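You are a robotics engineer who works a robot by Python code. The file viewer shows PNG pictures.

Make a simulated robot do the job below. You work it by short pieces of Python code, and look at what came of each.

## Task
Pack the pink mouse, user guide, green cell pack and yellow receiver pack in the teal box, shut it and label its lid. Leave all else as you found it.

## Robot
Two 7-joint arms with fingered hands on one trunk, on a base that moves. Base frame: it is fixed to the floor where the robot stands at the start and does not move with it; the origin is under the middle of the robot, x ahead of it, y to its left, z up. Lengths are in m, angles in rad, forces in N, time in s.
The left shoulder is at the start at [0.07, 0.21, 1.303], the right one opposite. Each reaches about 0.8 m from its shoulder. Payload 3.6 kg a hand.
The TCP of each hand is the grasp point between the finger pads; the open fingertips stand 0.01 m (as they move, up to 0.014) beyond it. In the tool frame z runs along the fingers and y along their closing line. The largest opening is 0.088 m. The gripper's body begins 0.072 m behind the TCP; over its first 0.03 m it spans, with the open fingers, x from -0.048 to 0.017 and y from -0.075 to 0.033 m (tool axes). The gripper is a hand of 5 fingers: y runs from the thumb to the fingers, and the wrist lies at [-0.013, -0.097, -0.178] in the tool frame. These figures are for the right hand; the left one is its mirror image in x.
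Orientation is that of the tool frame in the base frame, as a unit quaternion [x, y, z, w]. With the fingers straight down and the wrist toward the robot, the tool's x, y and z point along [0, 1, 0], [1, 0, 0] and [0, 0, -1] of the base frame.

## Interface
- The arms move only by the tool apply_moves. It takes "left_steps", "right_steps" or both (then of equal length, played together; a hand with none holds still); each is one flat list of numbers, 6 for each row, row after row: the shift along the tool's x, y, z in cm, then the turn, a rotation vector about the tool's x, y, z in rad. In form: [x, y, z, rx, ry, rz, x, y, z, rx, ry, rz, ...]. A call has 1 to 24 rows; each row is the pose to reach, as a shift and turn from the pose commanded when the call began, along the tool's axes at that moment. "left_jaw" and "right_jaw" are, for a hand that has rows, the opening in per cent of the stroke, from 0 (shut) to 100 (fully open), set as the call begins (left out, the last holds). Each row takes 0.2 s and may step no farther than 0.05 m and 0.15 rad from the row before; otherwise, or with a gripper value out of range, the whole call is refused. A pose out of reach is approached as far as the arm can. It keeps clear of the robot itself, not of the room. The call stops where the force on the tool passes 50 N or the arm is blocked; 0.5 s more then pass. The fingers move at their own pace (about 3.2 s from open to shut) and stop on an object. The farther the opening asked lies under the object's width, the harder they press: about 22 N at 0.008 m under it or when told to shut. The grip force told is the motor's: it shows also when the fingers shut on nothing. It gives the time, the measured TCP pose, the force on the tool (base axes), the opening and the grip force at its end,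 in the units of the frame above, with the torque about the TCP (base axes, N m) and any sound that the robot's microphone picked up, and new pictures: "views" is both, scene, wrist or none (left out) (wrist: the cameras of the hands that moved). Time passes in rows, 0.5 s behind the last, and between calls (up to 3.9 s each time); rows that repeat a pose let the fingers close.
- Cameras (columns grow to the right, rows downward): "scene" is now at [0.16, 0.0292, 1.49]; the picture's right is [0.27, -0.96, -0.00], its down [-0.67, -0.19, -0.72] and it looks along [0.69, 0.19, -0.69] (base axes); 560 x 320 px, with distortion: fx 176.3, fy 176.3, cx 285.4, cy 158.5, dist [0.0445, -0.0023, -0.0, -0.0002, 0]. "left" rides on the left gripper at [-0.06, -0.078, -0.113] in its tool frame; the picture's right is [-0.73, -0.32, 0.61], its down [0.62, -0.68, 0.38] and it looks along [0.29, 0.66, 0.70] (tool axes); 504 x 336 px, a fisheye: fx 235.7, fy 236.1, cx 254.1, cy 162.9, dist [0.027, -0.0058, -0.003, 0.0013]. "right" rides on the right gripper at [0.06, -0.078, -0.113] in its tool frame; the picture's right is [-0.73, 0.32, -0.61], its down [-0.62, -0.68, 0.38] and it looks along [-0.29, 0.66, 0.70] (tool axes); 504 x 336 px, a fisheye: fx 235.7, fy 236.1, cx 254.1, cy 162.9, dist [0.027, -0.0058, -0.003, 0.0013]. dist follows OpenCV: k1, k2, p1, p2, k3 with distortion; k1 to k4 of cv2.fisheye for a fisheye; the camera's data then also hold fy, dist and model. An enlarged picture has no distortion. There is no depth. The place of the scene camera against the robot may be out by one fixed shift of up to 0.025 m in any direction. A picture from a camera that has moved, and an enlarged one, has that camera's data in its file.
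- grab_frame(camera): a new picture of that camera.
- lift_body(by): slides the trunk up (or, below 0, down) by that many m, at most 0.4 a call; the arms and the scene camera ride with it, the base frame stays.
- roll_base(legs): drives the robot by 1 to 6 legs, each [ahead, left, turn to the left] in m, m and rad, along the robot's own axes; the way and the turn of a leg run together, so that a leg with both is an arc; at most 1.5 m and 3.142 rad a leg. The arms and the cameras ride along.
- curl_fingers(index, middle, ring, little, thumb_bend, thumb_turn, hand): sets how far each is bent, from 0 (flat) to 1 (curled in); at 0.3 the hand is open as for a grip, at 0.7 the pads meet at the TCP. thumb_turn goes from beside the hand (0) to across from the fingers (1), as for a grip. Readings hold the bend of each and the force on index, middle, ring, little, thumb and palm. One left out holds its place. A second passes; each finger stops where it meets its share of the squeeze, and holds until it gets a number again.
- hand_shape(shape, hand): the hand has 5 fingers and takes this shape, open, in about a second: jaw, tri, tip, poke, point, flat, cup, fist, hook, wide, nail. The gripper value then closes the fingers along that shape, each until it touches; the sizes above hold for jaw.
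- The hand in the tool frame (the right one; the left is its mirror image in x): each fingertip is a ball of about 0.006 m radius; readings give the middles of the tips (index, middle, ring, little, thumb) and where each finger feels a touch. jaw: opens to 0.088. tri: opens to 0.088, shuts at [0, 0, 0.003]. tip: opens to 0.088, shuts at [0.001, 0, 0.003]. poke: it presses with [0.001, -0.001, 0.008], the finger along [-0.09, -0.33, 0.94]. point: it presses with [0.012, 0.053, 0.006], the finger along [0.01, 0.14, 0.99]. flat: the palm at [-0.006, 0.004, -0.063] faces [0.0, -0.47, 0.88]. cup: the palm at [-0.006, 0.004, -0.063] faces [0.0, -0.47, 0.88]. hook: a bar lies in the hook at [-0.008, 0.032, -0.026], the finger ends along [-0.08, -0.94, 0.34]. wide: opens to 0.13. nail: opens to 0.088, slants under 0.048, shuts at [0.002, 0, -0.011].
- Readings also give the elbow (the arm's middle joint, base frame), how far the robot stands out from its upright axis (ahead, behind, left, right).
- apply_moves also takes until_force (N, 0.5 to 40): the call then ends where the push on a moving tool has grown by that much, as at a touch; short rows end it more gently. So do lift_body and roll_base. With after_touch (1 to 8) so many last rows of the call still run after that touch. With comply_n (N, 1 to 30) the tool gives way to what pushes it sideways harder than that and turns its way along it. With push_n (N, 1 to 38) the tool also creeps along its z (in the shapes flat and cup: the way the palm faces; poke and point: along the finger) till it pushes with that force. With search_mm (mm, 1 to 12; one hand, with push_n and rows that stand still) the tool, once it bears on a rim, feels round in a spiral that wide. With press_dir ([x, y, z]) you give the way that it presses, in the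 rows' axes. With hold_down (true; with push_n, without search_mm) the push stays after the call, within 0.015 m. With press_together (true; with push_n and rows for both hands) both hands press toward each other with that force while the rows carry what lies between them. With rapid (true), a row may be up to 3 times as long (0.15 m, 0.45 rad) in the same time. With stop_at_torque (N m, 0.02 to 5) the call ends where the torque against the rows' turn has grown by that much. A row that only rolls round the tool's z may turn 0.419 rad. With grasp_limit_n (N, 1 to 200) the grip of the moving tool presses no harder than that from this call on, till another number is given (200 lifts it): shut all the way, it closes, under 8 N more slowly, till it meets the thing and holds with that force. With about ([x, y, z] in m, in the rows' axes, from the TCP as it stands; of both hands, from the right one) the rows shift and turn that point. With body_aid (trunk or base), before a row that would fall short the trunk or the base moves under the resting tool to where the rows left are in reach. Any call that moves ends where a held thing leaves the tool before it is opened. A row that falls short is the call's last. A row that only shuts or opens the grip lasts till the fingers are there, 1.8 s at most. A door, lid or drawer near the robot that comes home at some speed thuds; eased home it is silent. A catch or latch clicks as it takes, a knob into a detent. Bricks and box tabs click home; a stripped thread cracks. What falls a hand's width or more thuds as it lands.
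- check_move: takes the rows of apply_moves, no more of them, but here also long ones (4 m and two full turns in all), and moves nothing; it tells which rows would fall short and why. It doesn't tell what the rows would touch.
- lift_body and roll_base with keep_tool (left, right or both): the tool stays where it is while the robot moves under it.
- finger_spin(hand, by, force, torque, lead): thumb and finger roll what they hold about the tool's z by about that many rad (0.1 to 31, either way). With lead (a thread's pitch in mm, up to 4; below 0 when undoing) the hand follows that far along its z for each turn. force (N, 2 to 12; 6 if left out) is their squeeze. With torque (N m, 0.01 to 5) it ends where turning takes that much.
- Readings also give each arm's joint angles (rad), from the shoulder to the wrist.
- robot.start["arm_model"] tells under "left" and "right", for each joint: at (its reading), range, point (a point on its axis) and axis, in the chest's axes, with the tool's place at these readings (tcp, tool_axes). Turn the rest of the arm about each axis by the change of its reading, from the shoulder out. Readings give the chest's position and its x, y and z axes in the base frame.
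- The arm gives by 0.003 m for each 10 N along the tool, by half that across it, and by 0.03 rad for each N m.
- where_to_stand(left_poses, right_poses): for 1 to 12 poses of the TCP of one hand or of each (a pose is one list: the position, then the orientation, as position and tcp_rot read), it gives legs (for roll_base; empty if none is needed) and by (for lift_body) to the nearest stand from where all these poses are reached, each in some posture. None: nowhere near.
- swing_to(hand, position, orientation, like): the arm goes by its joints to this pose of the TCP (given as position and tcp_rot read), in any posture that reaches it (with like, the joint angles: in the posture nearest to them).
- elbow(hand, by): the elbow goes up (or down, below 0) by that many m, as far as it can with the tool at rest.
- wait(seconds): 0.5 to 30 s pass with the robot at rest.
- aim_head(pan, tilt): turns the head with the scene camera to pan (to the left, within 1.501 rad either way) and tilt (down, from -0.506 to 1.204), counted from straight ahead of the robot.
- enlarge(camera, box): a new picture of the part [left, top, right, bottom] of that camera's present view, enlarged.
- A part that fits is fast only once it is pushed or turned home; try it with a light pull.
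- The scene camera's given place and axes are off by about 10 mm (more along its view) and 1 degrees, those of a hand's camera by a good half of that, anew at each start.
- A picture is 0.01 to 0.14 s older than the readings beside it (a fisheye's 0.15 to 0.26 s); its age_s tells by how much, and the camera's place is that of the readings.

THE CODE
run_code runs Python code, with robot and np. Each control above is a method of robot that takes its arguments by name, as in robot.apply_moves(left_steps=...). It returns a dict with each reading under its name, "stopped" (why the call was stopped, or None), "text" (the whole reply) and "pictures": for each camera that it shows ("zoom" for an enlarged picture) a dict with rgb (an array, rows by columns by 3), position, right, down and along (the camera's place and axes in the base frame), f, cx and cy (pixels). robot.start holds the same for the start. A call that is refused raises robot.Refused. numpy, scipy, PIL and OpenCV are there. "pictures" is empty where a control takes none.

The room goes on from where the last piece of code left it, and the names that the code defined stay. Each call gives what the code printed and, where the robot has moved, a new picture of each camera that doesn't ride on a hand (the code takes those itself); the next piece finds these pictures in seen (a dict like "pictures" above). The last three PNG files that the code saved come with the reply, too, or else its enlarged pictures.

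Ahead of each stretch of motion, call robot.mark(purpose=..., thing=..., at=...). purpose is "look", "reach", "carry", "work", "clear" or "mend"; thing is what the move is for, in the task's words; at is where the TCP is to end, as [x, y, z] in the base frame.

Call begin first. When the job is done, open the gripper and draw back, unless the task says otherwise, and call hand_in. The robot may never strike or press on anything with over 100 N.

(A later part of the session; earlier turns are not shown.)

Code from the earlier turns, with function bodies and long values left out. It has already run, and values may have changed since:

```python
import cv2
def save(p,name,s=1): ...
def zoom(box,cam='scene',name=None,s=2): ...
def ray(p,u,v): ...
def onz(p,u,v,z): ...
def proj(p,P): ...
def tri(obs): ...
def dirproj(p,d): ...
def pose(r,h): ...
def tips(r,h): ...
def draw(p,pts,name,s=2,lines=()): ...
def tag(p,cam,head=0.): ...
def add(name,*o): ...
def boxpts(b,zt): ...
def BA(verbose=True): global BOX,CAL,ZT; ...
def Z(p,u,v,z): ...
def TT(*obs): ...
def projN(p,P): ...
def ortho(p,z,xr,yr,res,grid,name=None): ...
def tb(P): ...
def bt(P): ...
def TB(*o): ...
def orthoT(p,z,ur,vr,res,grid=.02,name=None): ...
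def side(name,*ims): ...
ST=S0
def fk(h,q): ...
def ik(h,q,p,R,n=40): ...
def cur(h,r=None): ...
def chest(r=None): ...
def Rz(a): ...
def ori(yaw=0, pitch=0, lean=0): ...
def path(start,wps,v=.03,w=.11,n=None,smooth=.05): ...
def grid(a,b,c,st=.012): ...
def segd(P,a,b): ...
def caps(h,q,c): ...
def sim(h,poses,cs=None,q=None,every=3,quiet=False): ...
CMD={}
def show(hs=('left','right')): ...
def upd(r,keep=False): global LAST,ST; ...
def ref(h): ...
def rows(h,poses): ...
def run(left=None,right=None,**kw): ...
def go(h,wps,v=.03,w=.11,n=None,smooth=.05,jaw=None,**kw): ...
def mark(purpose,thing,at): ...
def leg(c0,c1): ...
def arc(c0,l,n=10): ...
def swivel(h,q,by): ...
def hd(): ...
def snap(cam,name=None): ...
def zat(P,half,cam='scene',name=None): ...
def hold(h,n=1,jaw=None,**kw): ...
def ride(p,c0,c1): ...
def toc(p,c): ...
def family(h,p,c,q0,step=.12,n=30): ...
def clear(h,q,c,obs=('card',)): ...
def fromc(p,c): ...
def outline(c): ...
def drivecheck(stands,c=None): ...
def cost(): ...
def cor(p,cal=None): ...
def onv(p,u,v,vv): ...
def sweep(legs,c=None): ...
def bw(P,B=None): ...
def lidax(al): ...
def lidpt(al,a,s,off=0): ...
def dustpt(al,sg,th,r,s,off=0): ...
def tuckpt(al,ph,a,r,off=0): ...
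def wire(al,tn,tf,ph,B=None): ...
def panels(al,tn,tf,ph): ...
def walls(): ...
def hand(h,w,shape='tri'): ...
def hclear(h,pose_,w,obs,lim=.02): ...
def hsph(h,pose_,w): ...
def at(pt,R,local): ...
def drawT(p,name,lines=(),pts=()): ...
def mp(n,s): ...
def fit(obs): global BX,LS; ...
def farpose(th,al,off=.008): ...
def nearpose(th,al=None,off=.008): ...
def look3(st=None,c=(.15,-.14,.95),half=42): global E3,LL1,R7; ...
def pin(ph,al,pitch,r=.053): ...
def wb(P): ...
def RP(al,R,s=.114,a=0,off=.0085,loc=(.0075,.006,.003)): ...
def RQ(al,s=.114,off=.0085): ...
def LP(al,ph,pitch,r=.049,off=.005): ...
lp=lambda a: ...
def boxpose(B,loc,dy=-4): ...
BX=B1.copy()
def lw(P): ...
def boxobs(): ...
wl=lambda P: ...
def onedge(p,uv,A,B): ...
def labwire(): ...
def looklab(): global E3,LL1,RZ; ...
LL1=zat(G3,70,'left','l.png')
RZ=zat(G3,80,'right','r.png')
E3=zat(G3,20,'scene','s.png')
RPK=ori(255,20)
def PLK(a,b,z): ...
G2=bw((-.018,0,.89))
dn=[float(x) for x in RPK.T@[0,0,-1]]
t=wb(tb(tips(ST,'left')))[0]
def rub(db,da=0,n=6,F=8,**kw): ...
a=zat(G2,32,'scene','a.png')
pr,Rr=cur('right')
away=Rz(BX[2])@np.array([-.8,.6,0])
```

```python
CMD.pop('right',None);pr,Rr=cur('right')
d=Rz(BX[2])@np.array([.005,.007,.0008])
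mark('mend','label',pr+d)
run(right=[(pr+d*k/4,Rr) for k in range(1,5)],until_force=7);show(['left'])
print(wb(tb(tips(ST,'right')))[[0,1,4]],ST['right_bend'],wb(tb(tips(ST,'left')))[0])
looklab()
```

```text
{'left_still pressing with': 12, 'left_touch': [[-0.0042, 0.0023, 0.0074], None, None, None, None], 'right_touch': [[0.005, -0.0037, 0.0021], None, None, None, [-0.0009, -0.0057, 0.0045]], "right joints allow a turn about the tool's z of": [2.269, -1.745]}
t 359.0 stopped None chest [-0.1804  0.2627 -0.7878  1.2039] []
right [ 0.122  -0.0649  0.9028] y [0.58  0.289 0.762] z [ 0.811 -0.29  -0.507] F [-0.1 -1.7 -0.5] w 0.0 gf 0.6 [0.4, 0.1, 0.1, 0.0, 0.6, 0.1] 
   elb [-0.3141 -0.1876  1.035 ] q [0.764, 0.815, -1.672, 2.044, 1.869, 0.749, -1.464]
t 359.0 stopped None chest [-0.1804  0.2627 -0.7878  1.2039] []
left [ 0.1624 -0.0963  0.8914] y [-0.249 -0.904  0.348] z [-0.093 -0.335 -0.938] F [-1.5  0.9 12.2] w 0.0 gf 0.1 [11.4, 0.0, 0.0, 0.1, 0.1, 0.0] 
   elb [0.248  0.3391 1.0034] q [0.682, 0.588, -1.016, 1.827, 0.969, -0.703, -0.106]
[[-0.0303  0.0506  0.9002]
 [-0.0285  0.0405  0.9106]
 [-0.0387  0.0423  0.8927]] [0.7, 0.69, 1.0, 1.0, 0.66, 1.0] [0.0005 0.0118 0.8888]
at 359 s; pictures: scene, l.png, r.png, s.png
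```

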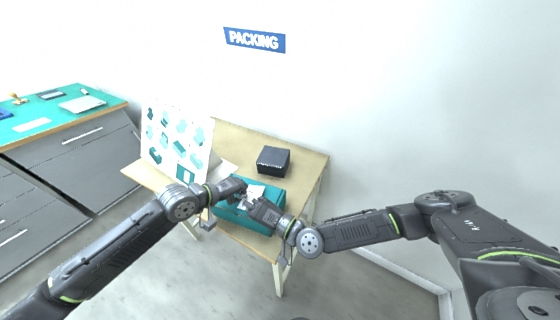

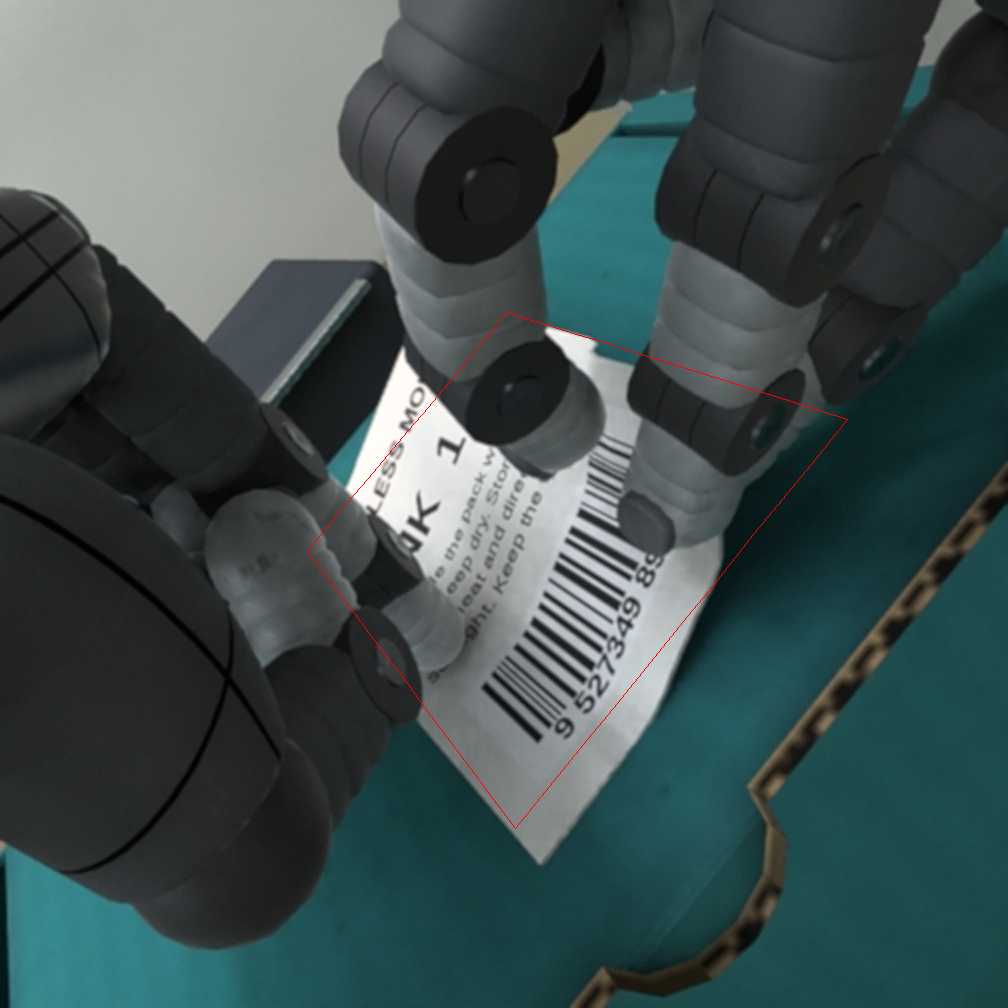

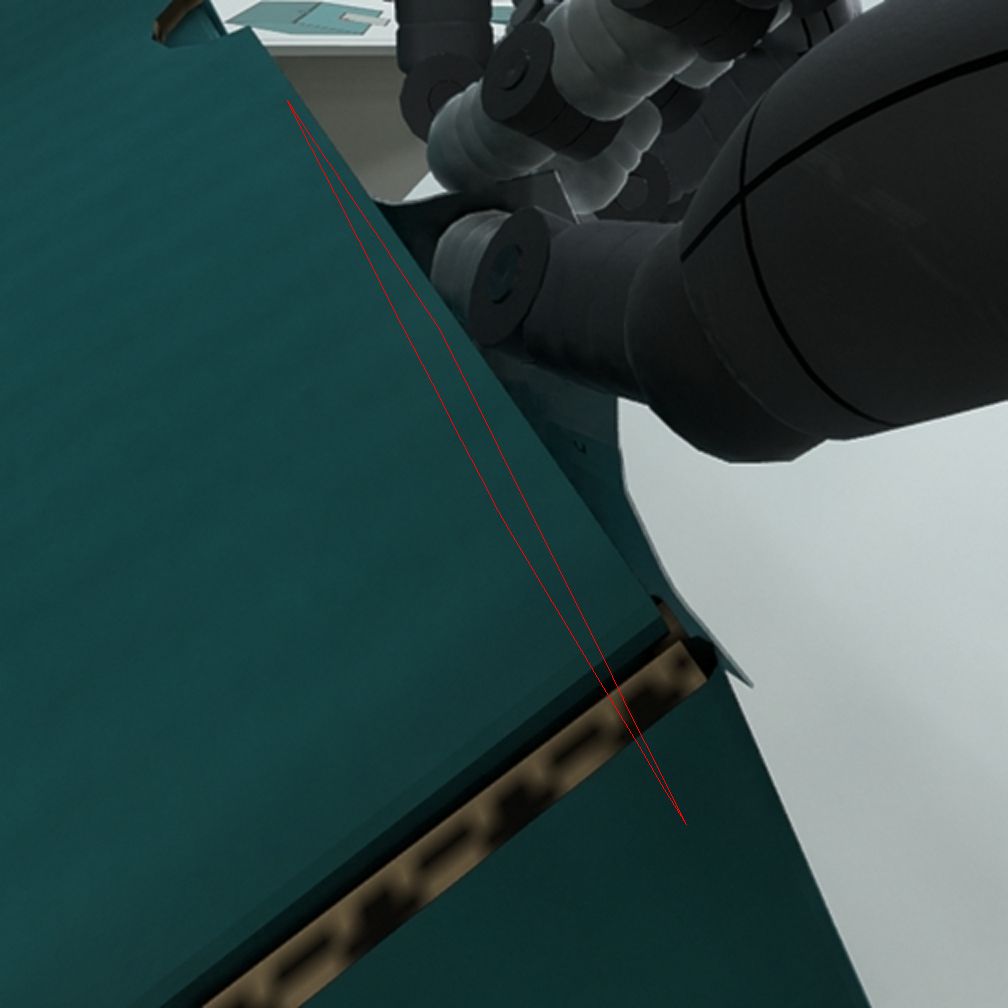

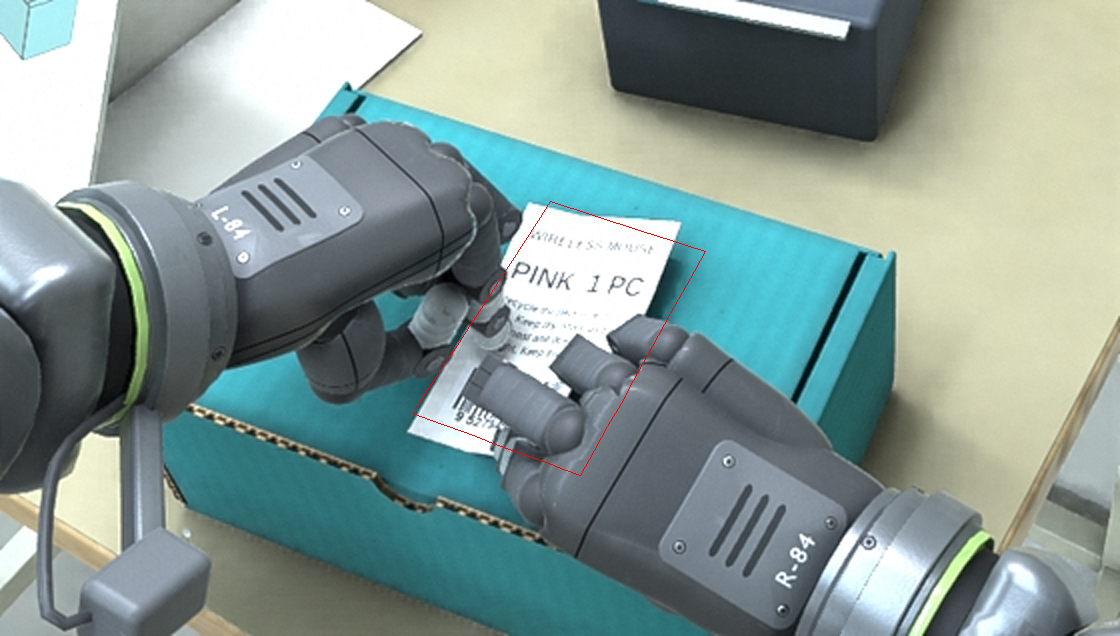

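```python
CMD.clear()
hold('left',2,push_n=18,press_dir=dn,hold_down=True)
mark('clear','label',bw((-.09,.07,.93)))
upd(robot.curl_fingers(hand='right',index=.35,middle=.35));show(['right']);print(ST['right_bend'],ST['right_fingertips'])
pr,Rr=cur('right')
away=Rz(BX[2])@np.array([-.68,.73,0.03])
run(right=[(pr+away*.002*k,Rr) for k in range(1,6)],until_force=8);show(['left'])
print(wb(tb(tips(ST,'right')))[[0,1,4]],ST['right_bend'],wb(tb(tips(ST,'left')))[0])
looklab()
```

```text
{'left_mean force': [-1.89, 0.88, 14.37], 'left_still pressing with': 18, 'left_touch': [[-0.0038, 0.0023, 0.0075], None, None, None, None], 'right_mean force': [1.46, -0.89, 0.16], 'right_touch': [[0.0051, -0.0037, 0.0029], None, None, None, [-0.0011, -0.0052, 0.0036]], "left joints allow a turn about the tool's z of": [3.142, -1.222]}
t 359.8 stopped None chest [-0.1816  0.2627 -0.7878  1.2037] []
left [ 0.1624 -0.0962  0.8914] y [-0.251 -0.903  0.35 ] z [-0.092 -0.337 -0.937] F [-1.4  1.4 17.3] w 0.0 gf 0.1 [16.9, 0.0, 0.1, 0.1, 0.1, 0.0] 
   elb [0.248  0.3391 1.0034] q [0.682, 0.59, -1.018, 1.824, 0.972, -0.698, -0.112]
{'left_mean force': [-1.62, 2.32, 17.49], 'left_still pressing with': 18, 'left_touch': [[-0.0038, 0.0029, 0.0081], None, None, None, None], 'right_mean force': [0.23, -0.78, -0.15], 'right_touch': [None, None, None, None, [-0.0017, -0.0053, 0.0044]]}
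t 361.2 stopped None chest [-0.1813  0.2632 -0.7878  1.2027] []
right [ 0.1206 -0.0627  0.9031] y [0.582 0.288 0.761] z [ 0.81  -0.292 -0.509] F [-0.9 -1.4  0.3] w 0.0056 gf 0.2 [0.1, 0.0, 0.0, 0.1, 0.5, 0.1] 
   elb [-0.3142 -0.1917  1.0331] q [0.764, 0.815, -1.672, 2.042, 1.869, 0.749, -1.464]
[0.64, 0.58, 1.0, 1.0, 0.67, 1.0] [[0.0063, 0.007, 0.0056], [-0.0093, 0.018, 0.005], [-0.0205, -0.0039, -0.0541], [-0.0302, -0.0048, -0.0576], [-0.0022, -0.0119, 0.0026]]
{'left_still pressing with': 18, 'left_touch': [[-0.0041, 0.0053, 0.0086], None, None, None, None], "right joints allow a turn about the tool's z of": [2.269, -1.571]}
t 362.9 stopped None chest [-0.1812  0.2634 -0.7878  1.2027] []
right [ 0.1147 -0.0563  0.9048] y [0.58  0.29  0.761] z [ 0.811 -0.292 -0.507] F [ 2.1 -1.9 -1.2] w 0.0244 gf 0.1 [0.0, 0.0, 0.0, 0.0, 0.3, 0.1] 
   elb [-0.3161 -0.1906  1.032 ] q [0.75, 0.826, -1.677, 2.07, 1.866, 0.763, -1.485]
t 362.9 stopped None chest [-0.1812  0.2634 -0.7878  1.2027] []
left [ 0.1634 -0.0946  0.8908] y [-0.25  -0.903  0.349] z [-0.094 -0.336 -0.937] F [-1.4  6.4 18.3] w 0.0 gf 0.0 [18.9, 0.0, 0.0, 0.0, 0.0, 0.0] 
   elb [0.2532 0.3391 1.0047] q [0.681, 0.592, -1.018, 1.824, 0.976, -0.698, -0.113]
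[[-0.0194  0.0661  0.9169]
 [-0.0187  0.0531  0.9301]
 [-0.048   0.0491  0.894 ]] [0.5, 0.46, 1.0, 1.0, 0.66, 1.0] [0.0006 0.0113 0.8884]
at 363 s; pictures: scene, l.png, r.png, s.png
```

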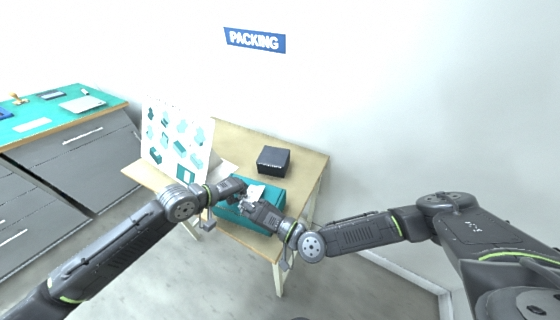

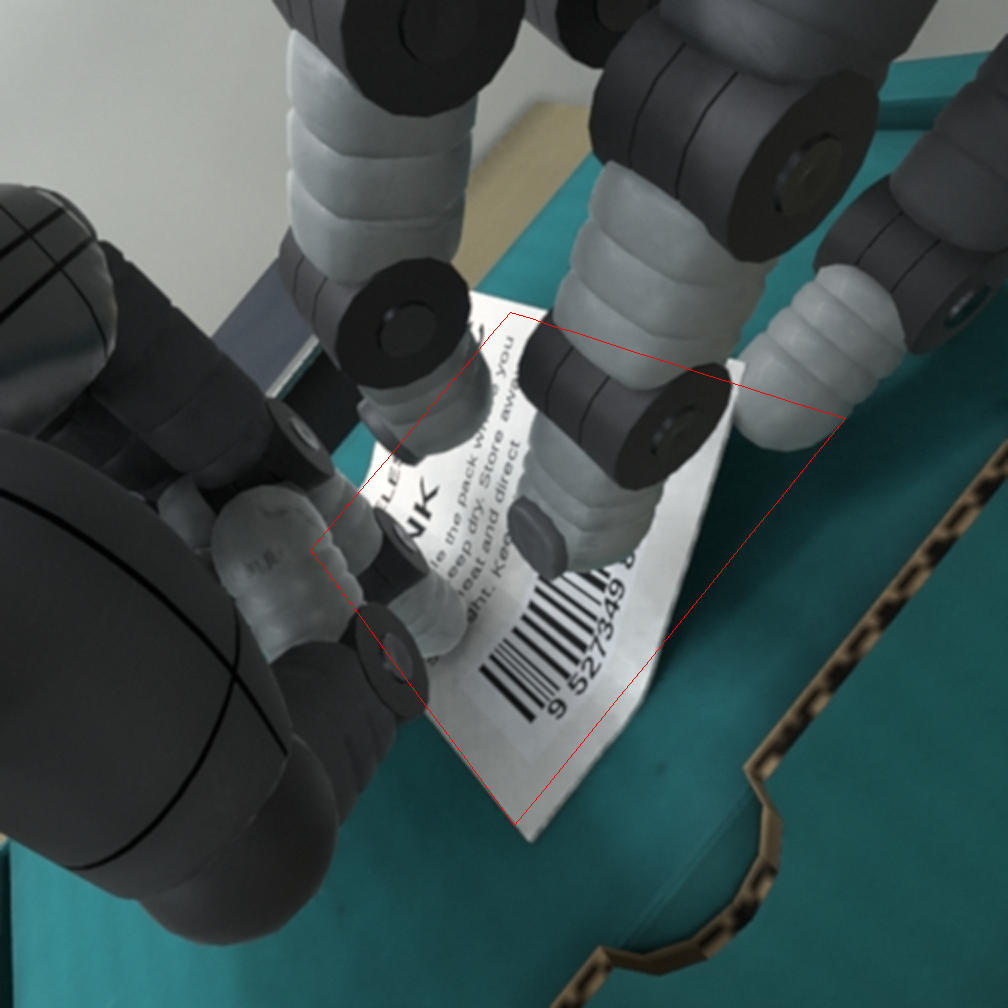

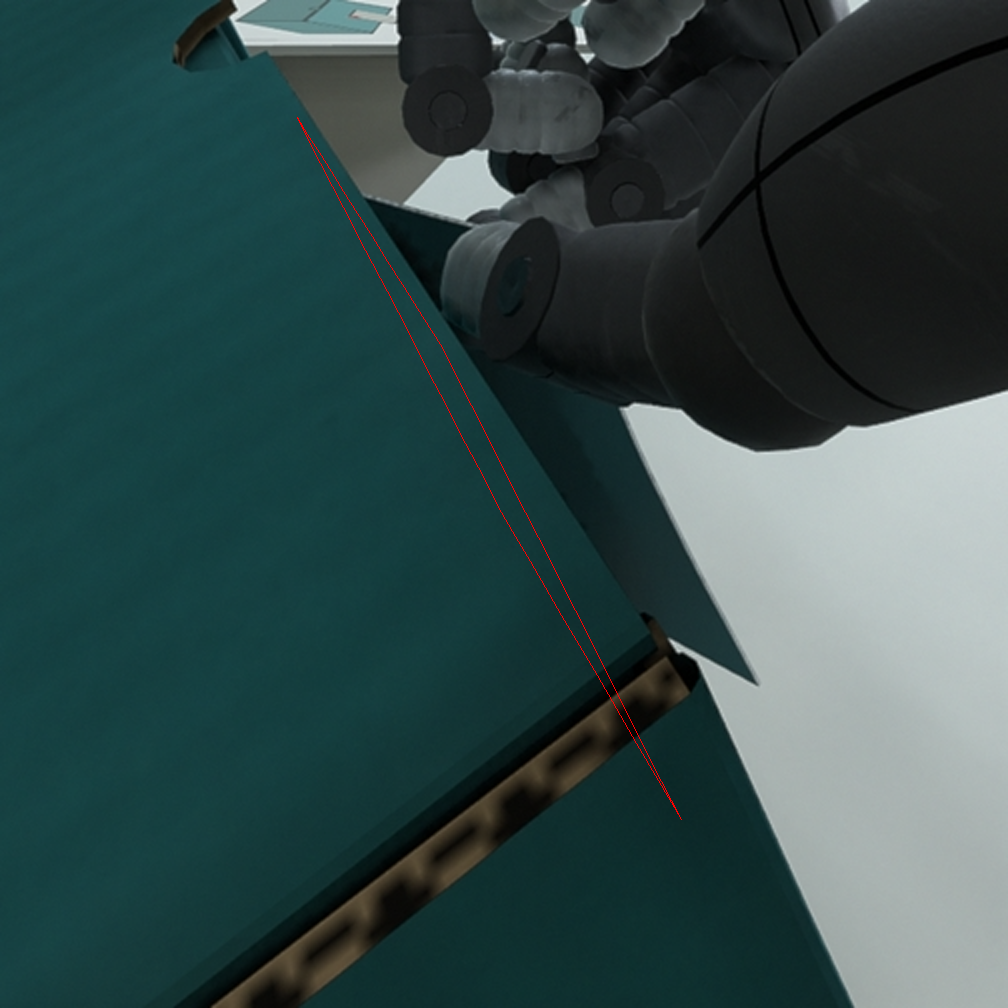

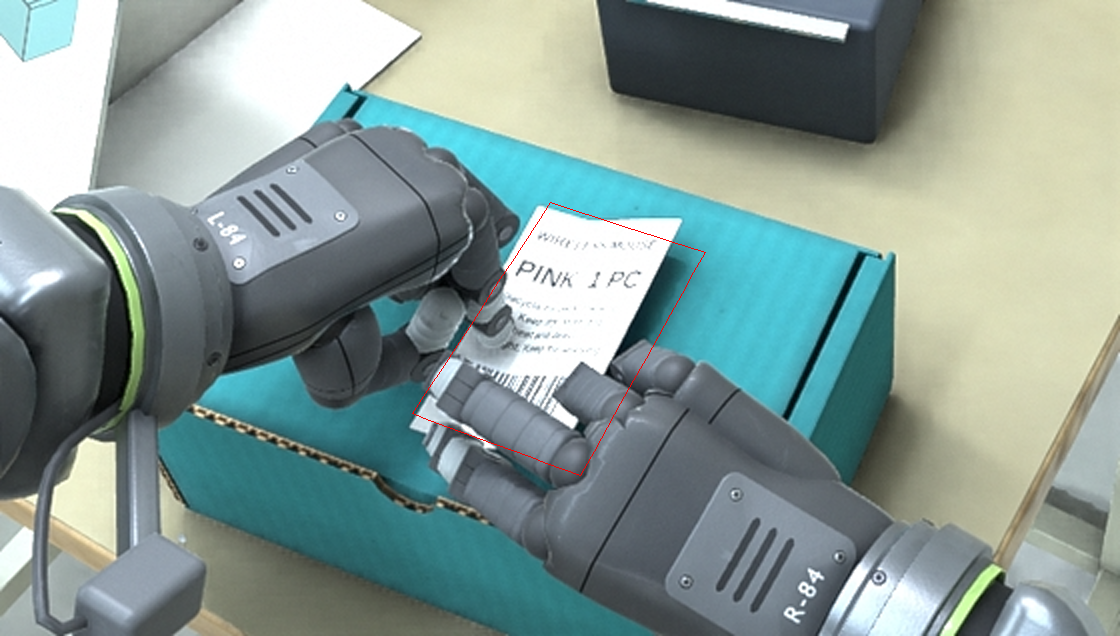

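```python
pr,Rr=ref('right')
away=Rz(BX[2])@np.array([-.8,.55,0.2])
run(right=[(pr+away*s,Rr) for s in(.002,.006,.011,.016)],until_force=6);show(['left'])
looklab()
```

```text
{'left_still pressing with': 18, 'left_touch': [[-0.0038, 0.0077, 0.0088], None, None, None, None], "right joints allow a turn about the tool's z of": [2.269, -1.571]}
t 364.3 stopped None chest [-0.1811  0.2631 -0.7878  1.2038] []
right [ 0.1006 -0.0493  0.9086] y [0.583 0.29  0.759] z [ 0.809 -0.292 -0.51 ] F [ 0.2 -0.7  0.4] w 0.0332 gf 0.0 [0.1, 0.0, 0.1, 0.0, 0.1, 0.0] 
   elb [-0.3302 -0.1908  1.0376] q [0.73, 0.853, -1.686, 2.121, 1.859, 0.782, -1.511]
t 364.3 stopped None chest [-0.1811  0.2631 -0.7878  1.2038] []
left [ 0.1642 -0.0957  0.8896] y [-0.247 -0.902  0.354] z [-0.091 -0.342 -0.935] F [ 0.7  5.1 18.1] w 0.0 gf 0.0 [18.5, 0.0, 0.0, 0.0, 0.0, 0.1] 
   elb [0.2521 0.3397 1.0066] q [0.681, 0.59, -1.018, 1.822, 0.974, -0.693, -0.115]
at 364 s; pictures: scene, l.png, r.png, s.png
```

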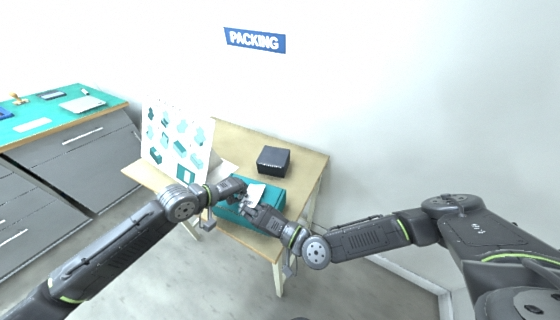

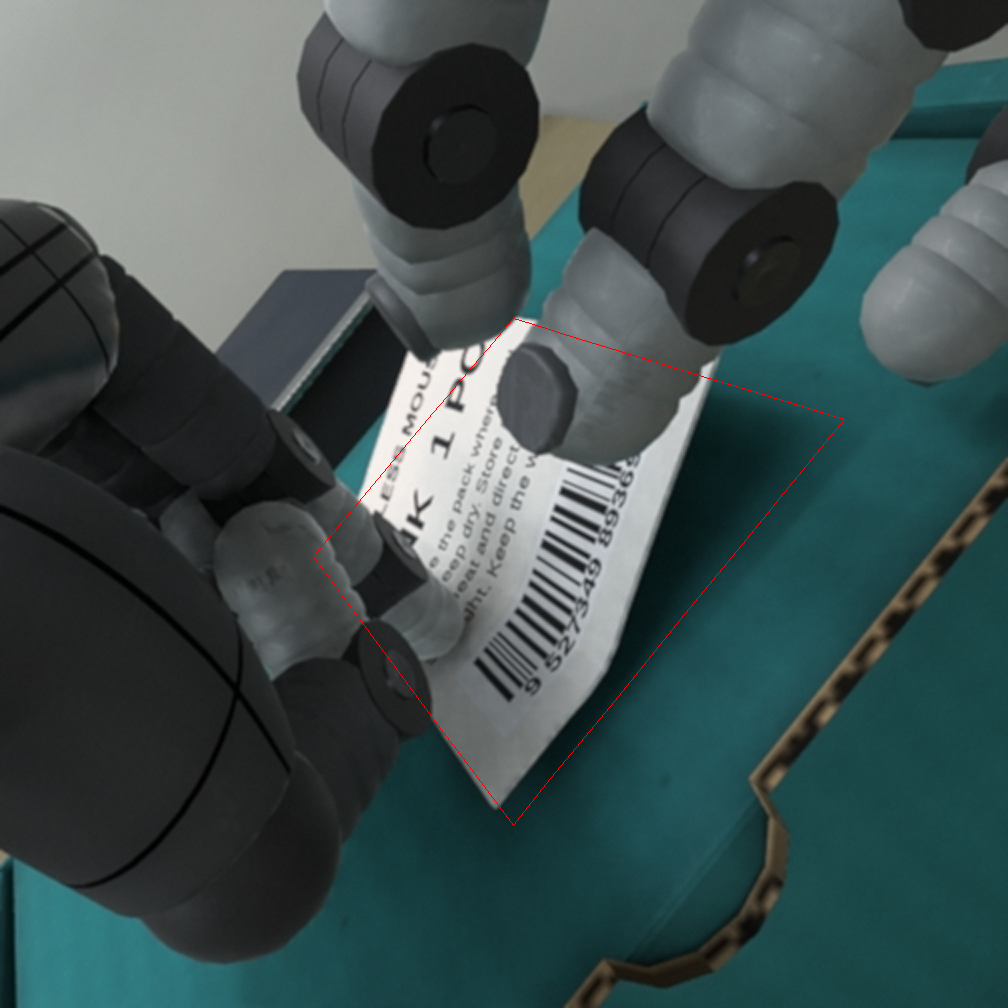

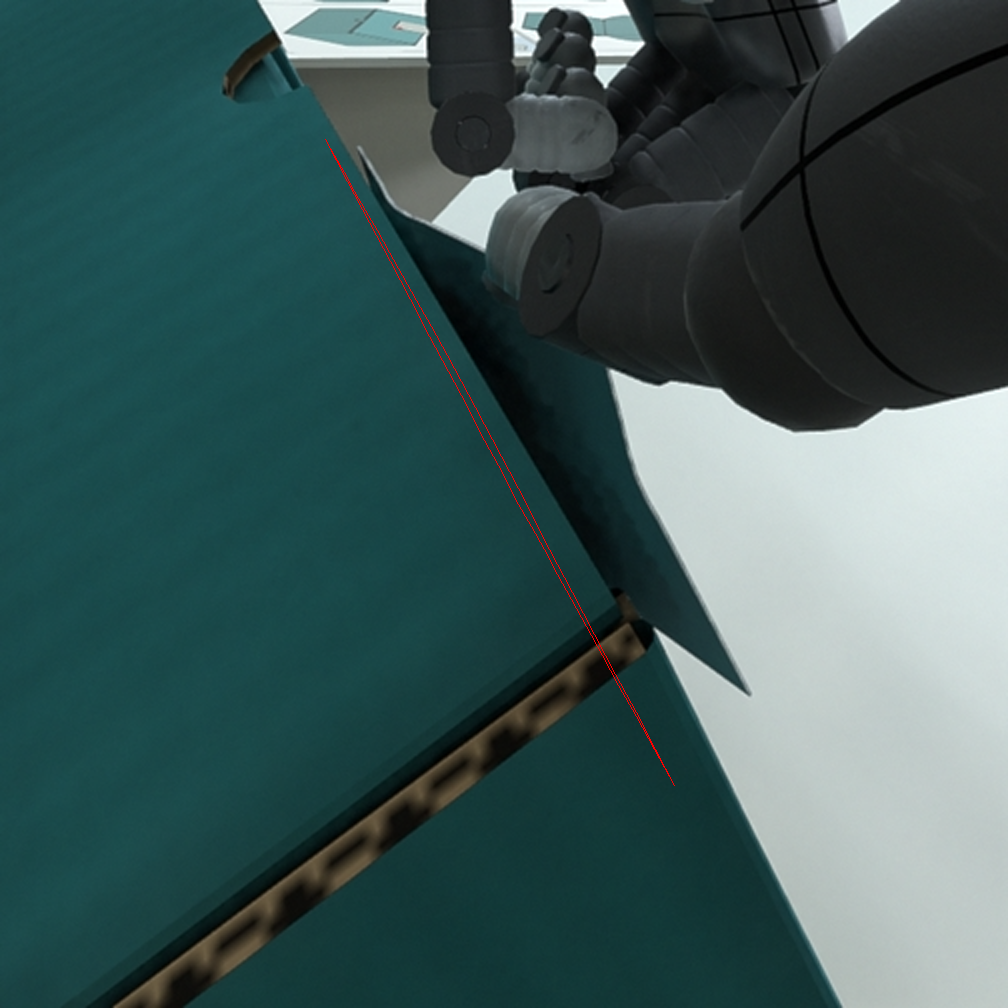

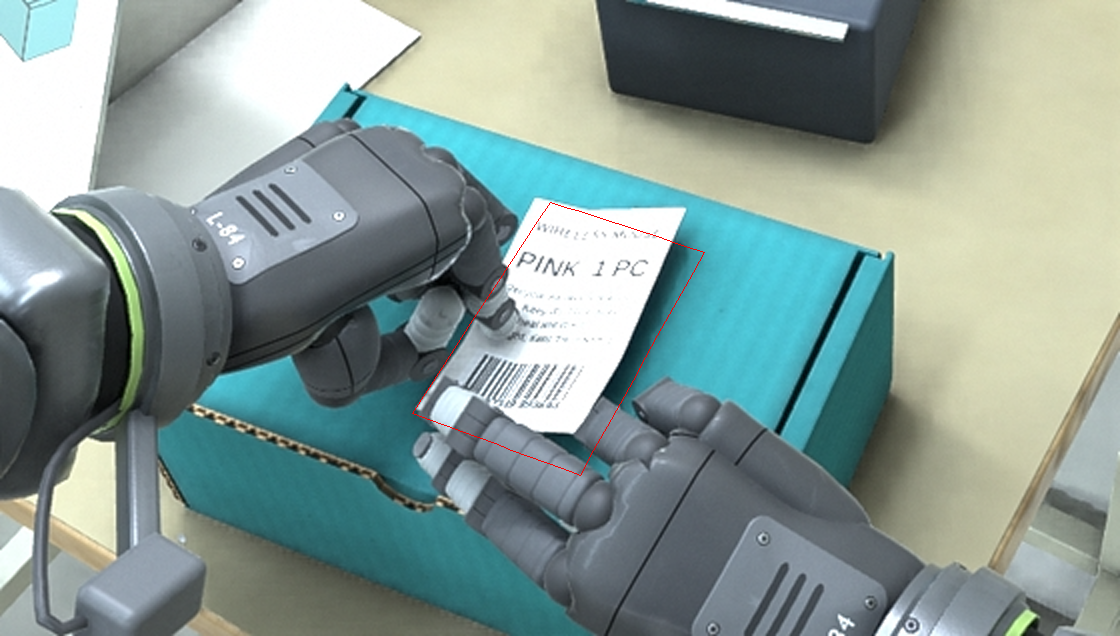

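```python
CMD.clear()
hold('left',3,push_n=5,press_dir=dn,hold_down=True)
pr,Rr=cur('right')
PO=((.045,-.085,.955),ori(-8,48))
go('right',[(pr+away*.03+[0,0,.012],None),PO],n=8,jaw=20);show(['left'])
print(wb(tb(tips(ST,'left')))[0])
looklab()
```

```text
{'left_mean force': [-1.57, 2.86, 11.84], 'left_still pressing with': 5, 'left_touch': [[-0.003, 0.0061, 0.0096], None, None, None, None], 'right_mean force': [-0.14, 0.01, 0.2], "left joints allow a turn about the tool's z of": [3.142, -1.222]}
t 365.1 stopped None chest [-0.1813  0.2612 -0.788   1.2044] []
left [ 0.1645 -0.0958  0.8912] y [-0.247 -0.905  0.346] z [-0.092 -0.333 -0.938] F [-0.6  1.6  6.2] w 0.0 gf 0.1 [6.5, 0.0, 0.1, 0.0, 0.0, 0.0] 
   elb [0.2508 0.3401 1.0054] q [0.684, 0.588, -1.016, 1.826, 0.969, -0.705, -0.106]
{'left_still pressing with': 5, 'left_touch': [[-0.0025, 0.0057, 0.0084], None, None, None, None], "right joints allow a turn about the tool's z of": [1.571, -0.698]}
t 367.3 stopped None chest [-0.1814  0.2607 -0.7879  1.2046] []
right [ 0.0442 -0.0872  0.9535] y [ 0.662 -0.09   0.744] z [ 0.737 -0.103 -0.668] F [0.6 0.2 0.3] w 0.0186 gf 0.0 [0.0, 0.0, 0.1, 0.0, 0.0, 0.0] 
   elb [-0.3979 -0.1994  1.0949] q [0.768, 1.155, -1.595, 2.388, 2.182, 0.703, -1.285]
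t 367.3 stopped None chest [-0.1814  0.2607 -0.7879  1.2046] []
left [ 0.1645 -0.0961  0.8913] y [-0.247 -0.906  0.344] z [-0.092 -0.331 -0.939] F [ 0.7 -1.   5.8] w 0.0 gf 0.0 [5.7, 0.1, 0.1, 0.0, 0.0, 0.1] 
   elb [0.2508 0.3401 1.0054] q [0.682, 0.588, -1.016, 1.827, 0.965, -0.707, -0.105]
[0.0015 0.0075 0.89  ]
at 367 s; pictures: scene, l.png, r.png, s.png
```

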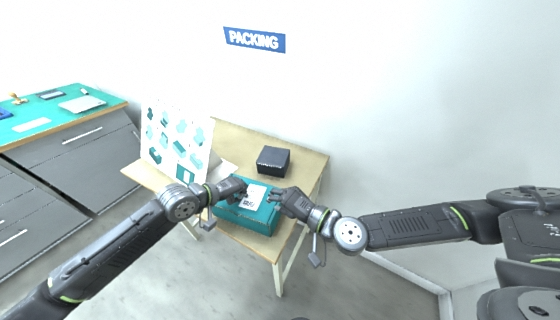

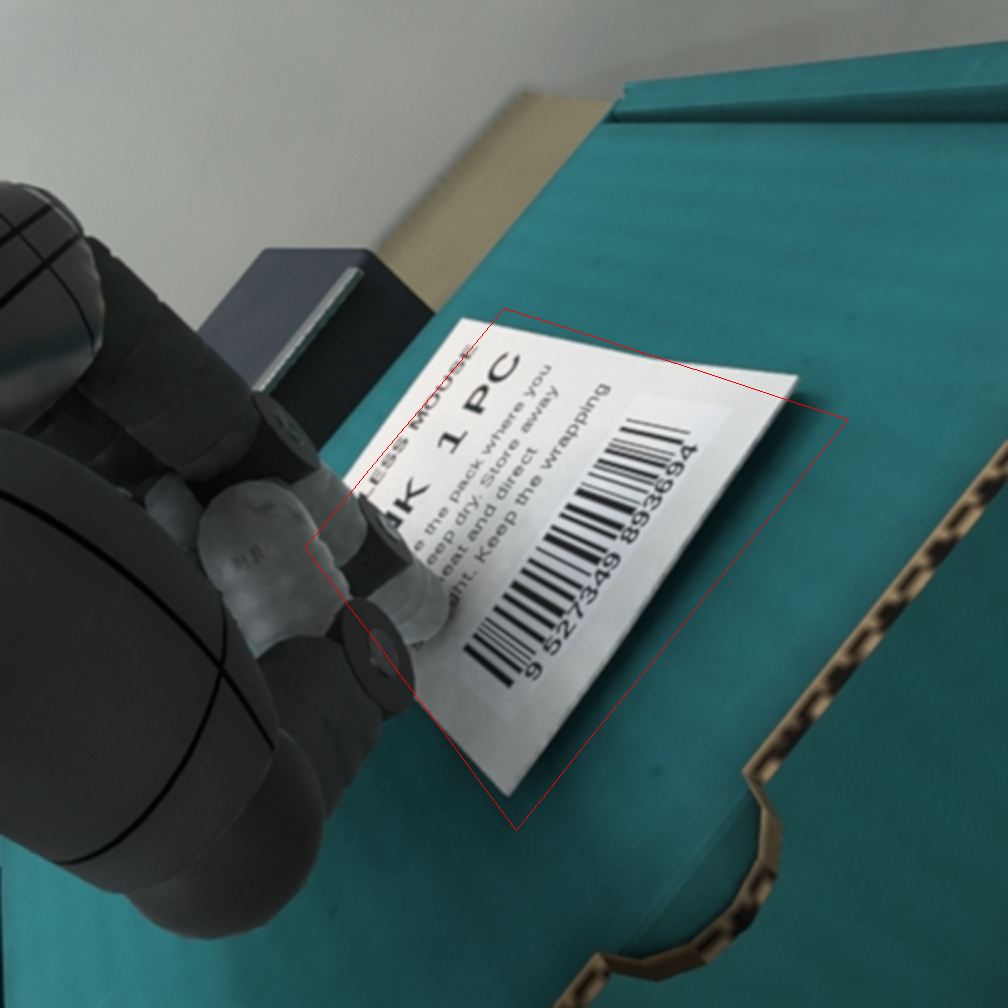

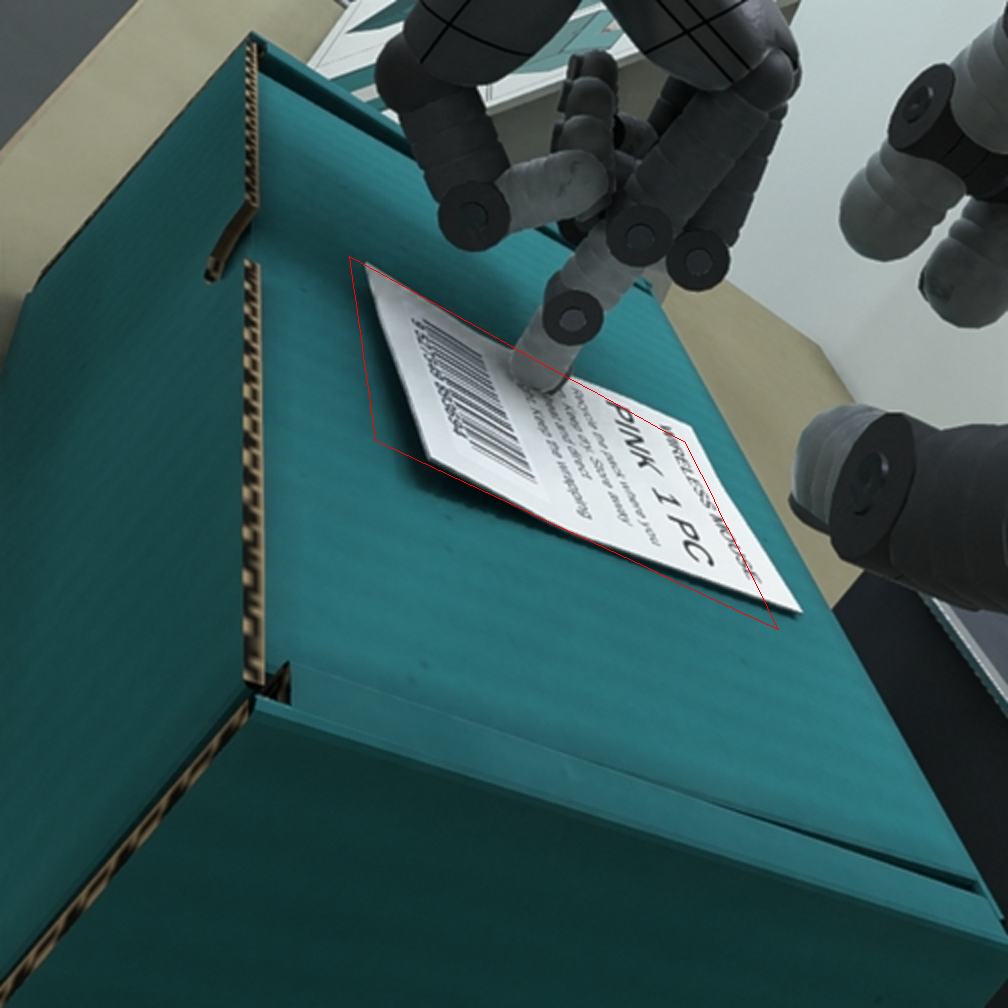

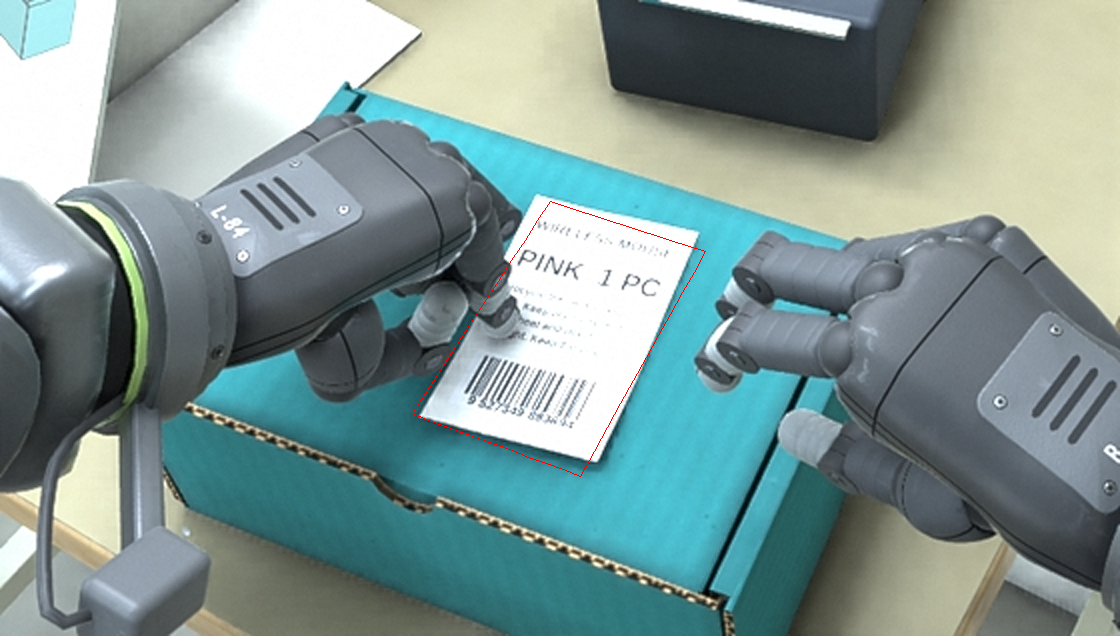

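```python
CMD.clear();pl,Rl=cur('left')
mark('work','label',PLK(-.02,.028,.885)[0])
go('left',[(pl+[0,.002,.009],RPK),PLK(-.02,.027,.893)],n=6,smooth=.08)
print(wb(tb(tips(ST,'left')))[0])
looklab()
def labpose(p=None,thr=215,z=.8855):
    p=p or E3;im=p['rgb'].astype(np.uint8);m=(im[...,0]>thr)&(im[...,2]>thr)
    m=cv2.morphologyEx(m.astype(np.uint8),cv2.MORPH_CLOSE,np.ones((3,3),np.uint8))
    u,v=proj(cor(p),bt(bw((-.019,0,.885))))
    cs_=[c for c in cv2.findContours(m,cv2.RETR_EXTERNAL,cv2.CHAIN_APPROX_NONE)[0] if cv2.pointPolygonTest(cv2.convexHull(c),(float(u),float(v)),False)>=0]
    c=max(cs_,key=cv2.contourArea)[:,0]
    P=np.array([wb(tb(onz(cor(p),x,y,z)))[:2] for x,y in c]);r=cv2.minAreaRect((P*1000).astype(np.float32));print('label',np.round(r[0],1),np.round(r[1],1),round((r[2]+45)%90-45,1));return r
labpose()
```

```text
{"left joints allow a turn about the tool's z of": [3.316, -1.047]}
t 369.0 stopped None chest [-0.1801  0.2603 -0.7878  1.2029] []
left [ 0.1402 -0.0801  0.898 ] y [-0.239 -0.909  0.342] z [-0.086 -0.331 -0.94 ] F [ 0.5 -0.2  0.4] w 0.0 gf 0.0 [0.0, 0.1, 0.1, 0.1, 0.0, 0.1] 
   elb [0.2459 0.3478 0.9969] q [0.628, 0.606, -0.998, 1.95, 0.845, -0.759, 0.014]
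[-0.0215  0.0283  0.8959]
label [-18.6  -2.1] [60.6 92.2] 6.0
at 369 s; pictures: scene, l.png, r.png, s.png
```

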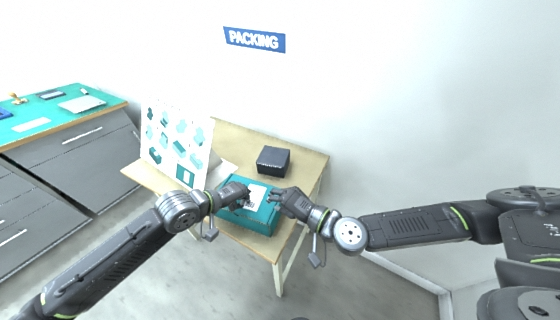

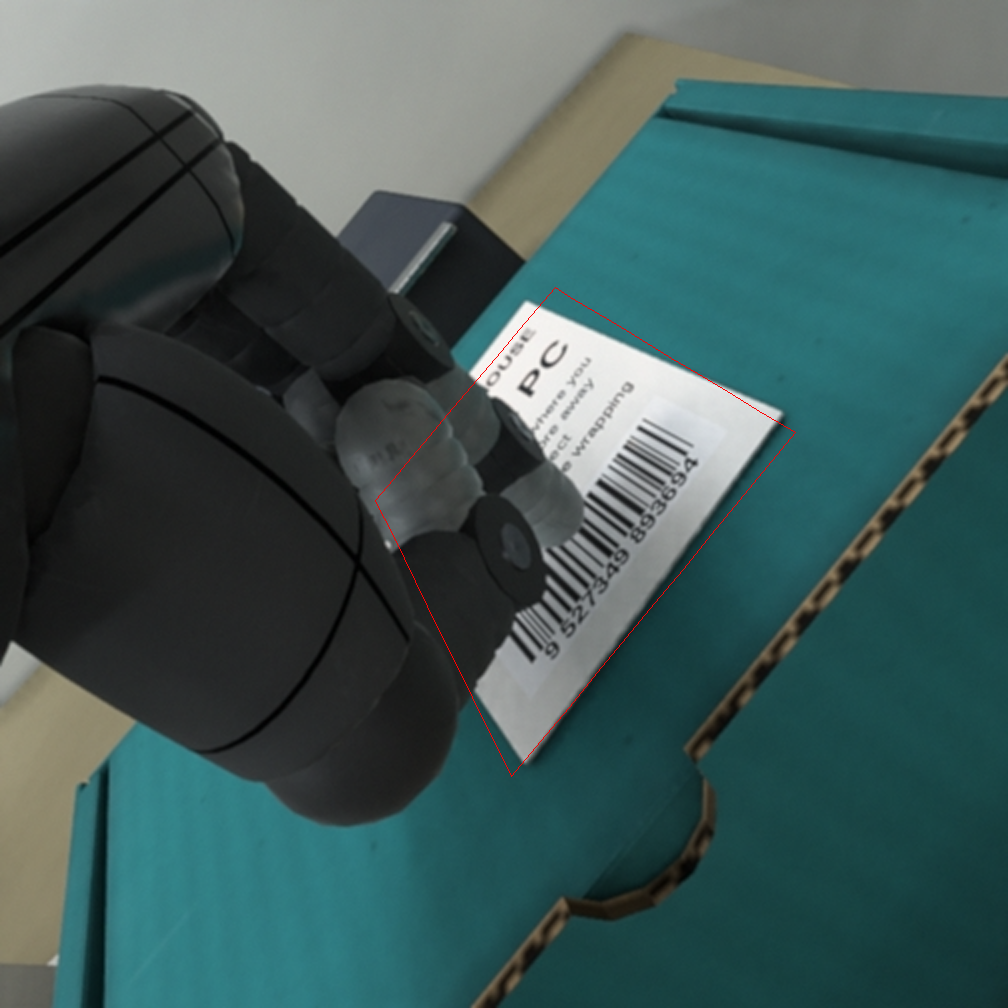

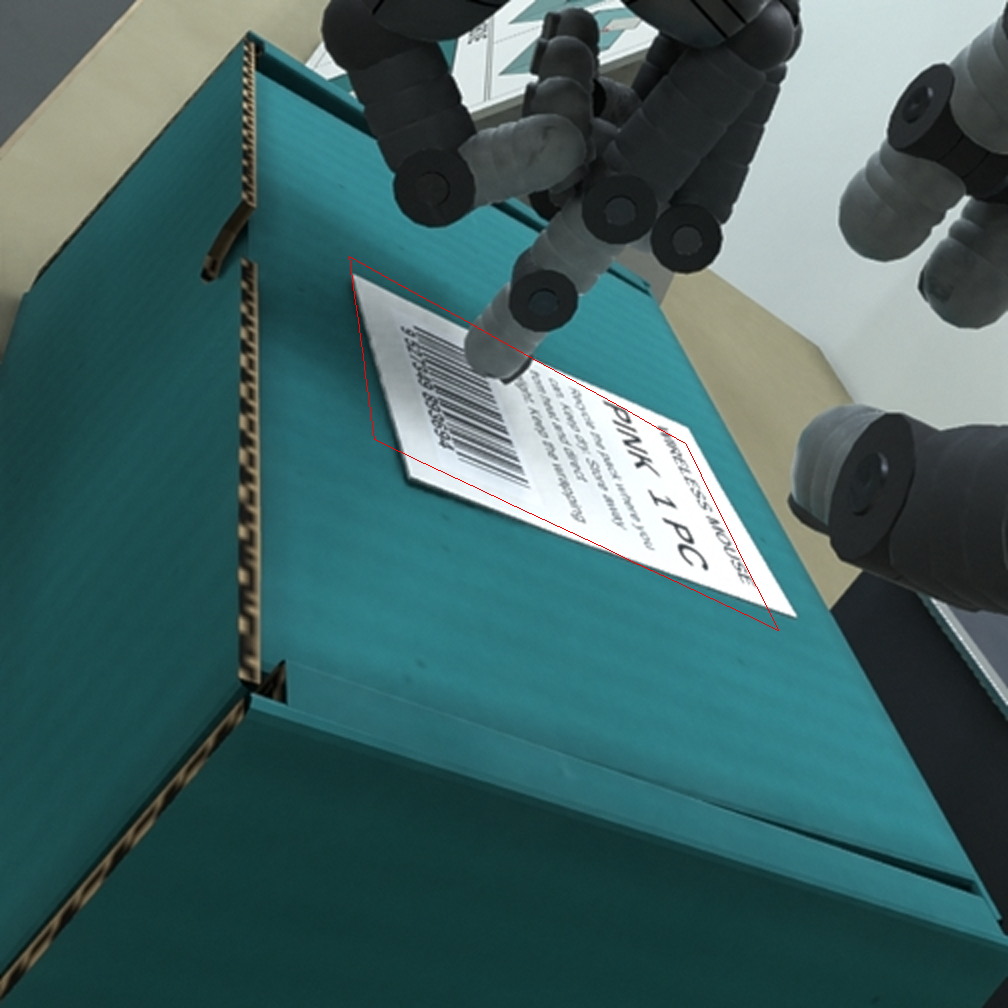

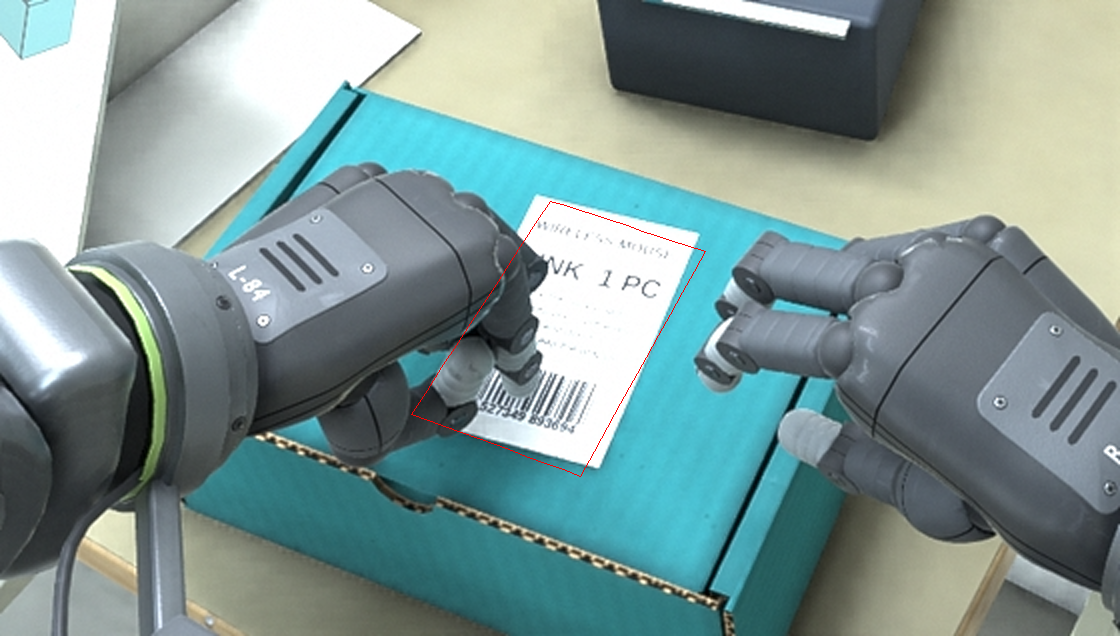

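```python
CMD.clear()
go('left',[PLK(-.022,.029,.8825)],n=4,until_force=2.5)
rub(0,da=.008,n=4,F=5)
looklab();labpose()
```

```text
{"left joints allow a turn about the tool's z of": [3.316, -1.222], 'stopped in row 4 (left hand)': "the force on the tool changed by as much as was asked; the commanded pose now lies on the row's line, as far along as the tool got"}
t 370.8 stopped stopped in row 4 (left hand): the force on the tool changed by as much as was asked; the commanded pose now lies on the row's line, as far along as the tool got chest [-0.1801  0.2602 -0.7878  1.2029] []
left [ 0.1408 -0.08    0.8912] y [-0.248 -0.907  0.342] z [-0.091 -0.33  -0.94 ] F [-0.6 -0.1 -1.1] w 0.0 gf 0.1 [0.3, 0.0, 0.0, 0.1, 0.1, 0.0] 
   elb [0.2433 0.353  0.9954] q [0.625, 0.609, -1.007, 1.937, 0.86, -0.738, -0.01]
{'left_touch': [[-0.0042, 0.0045, 0.0096], None, None, None, None], "left joints allow a turn about the tool's z of": [3.316, -1.222]}
t 372.3 stopped None chest [-0.1817  0.2604 -0.7878  1.204 ] []
left [ 0.1477 -0.0773  0.8903] y [-0.247 -0.905  0.346] z [-0.092 -0.333 -0.938] F [-1.4  0.4  4.4] w 0.0 gf 0.1 [4.3, 0.0, 0.1, 0.0, 0.1, 0.1] 
   elb [0.2475 0.3569 0.9997] q [0.634, 0.623, -1.007, 1.92, 0.899, -0.721, -0.04]
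[-0.0137  0.0302  0.8882]
label [-18.5  -1.9] [60.6 92.7] 6.0
at 372 s; pictures: scene, l.png, r.png, s.png
```

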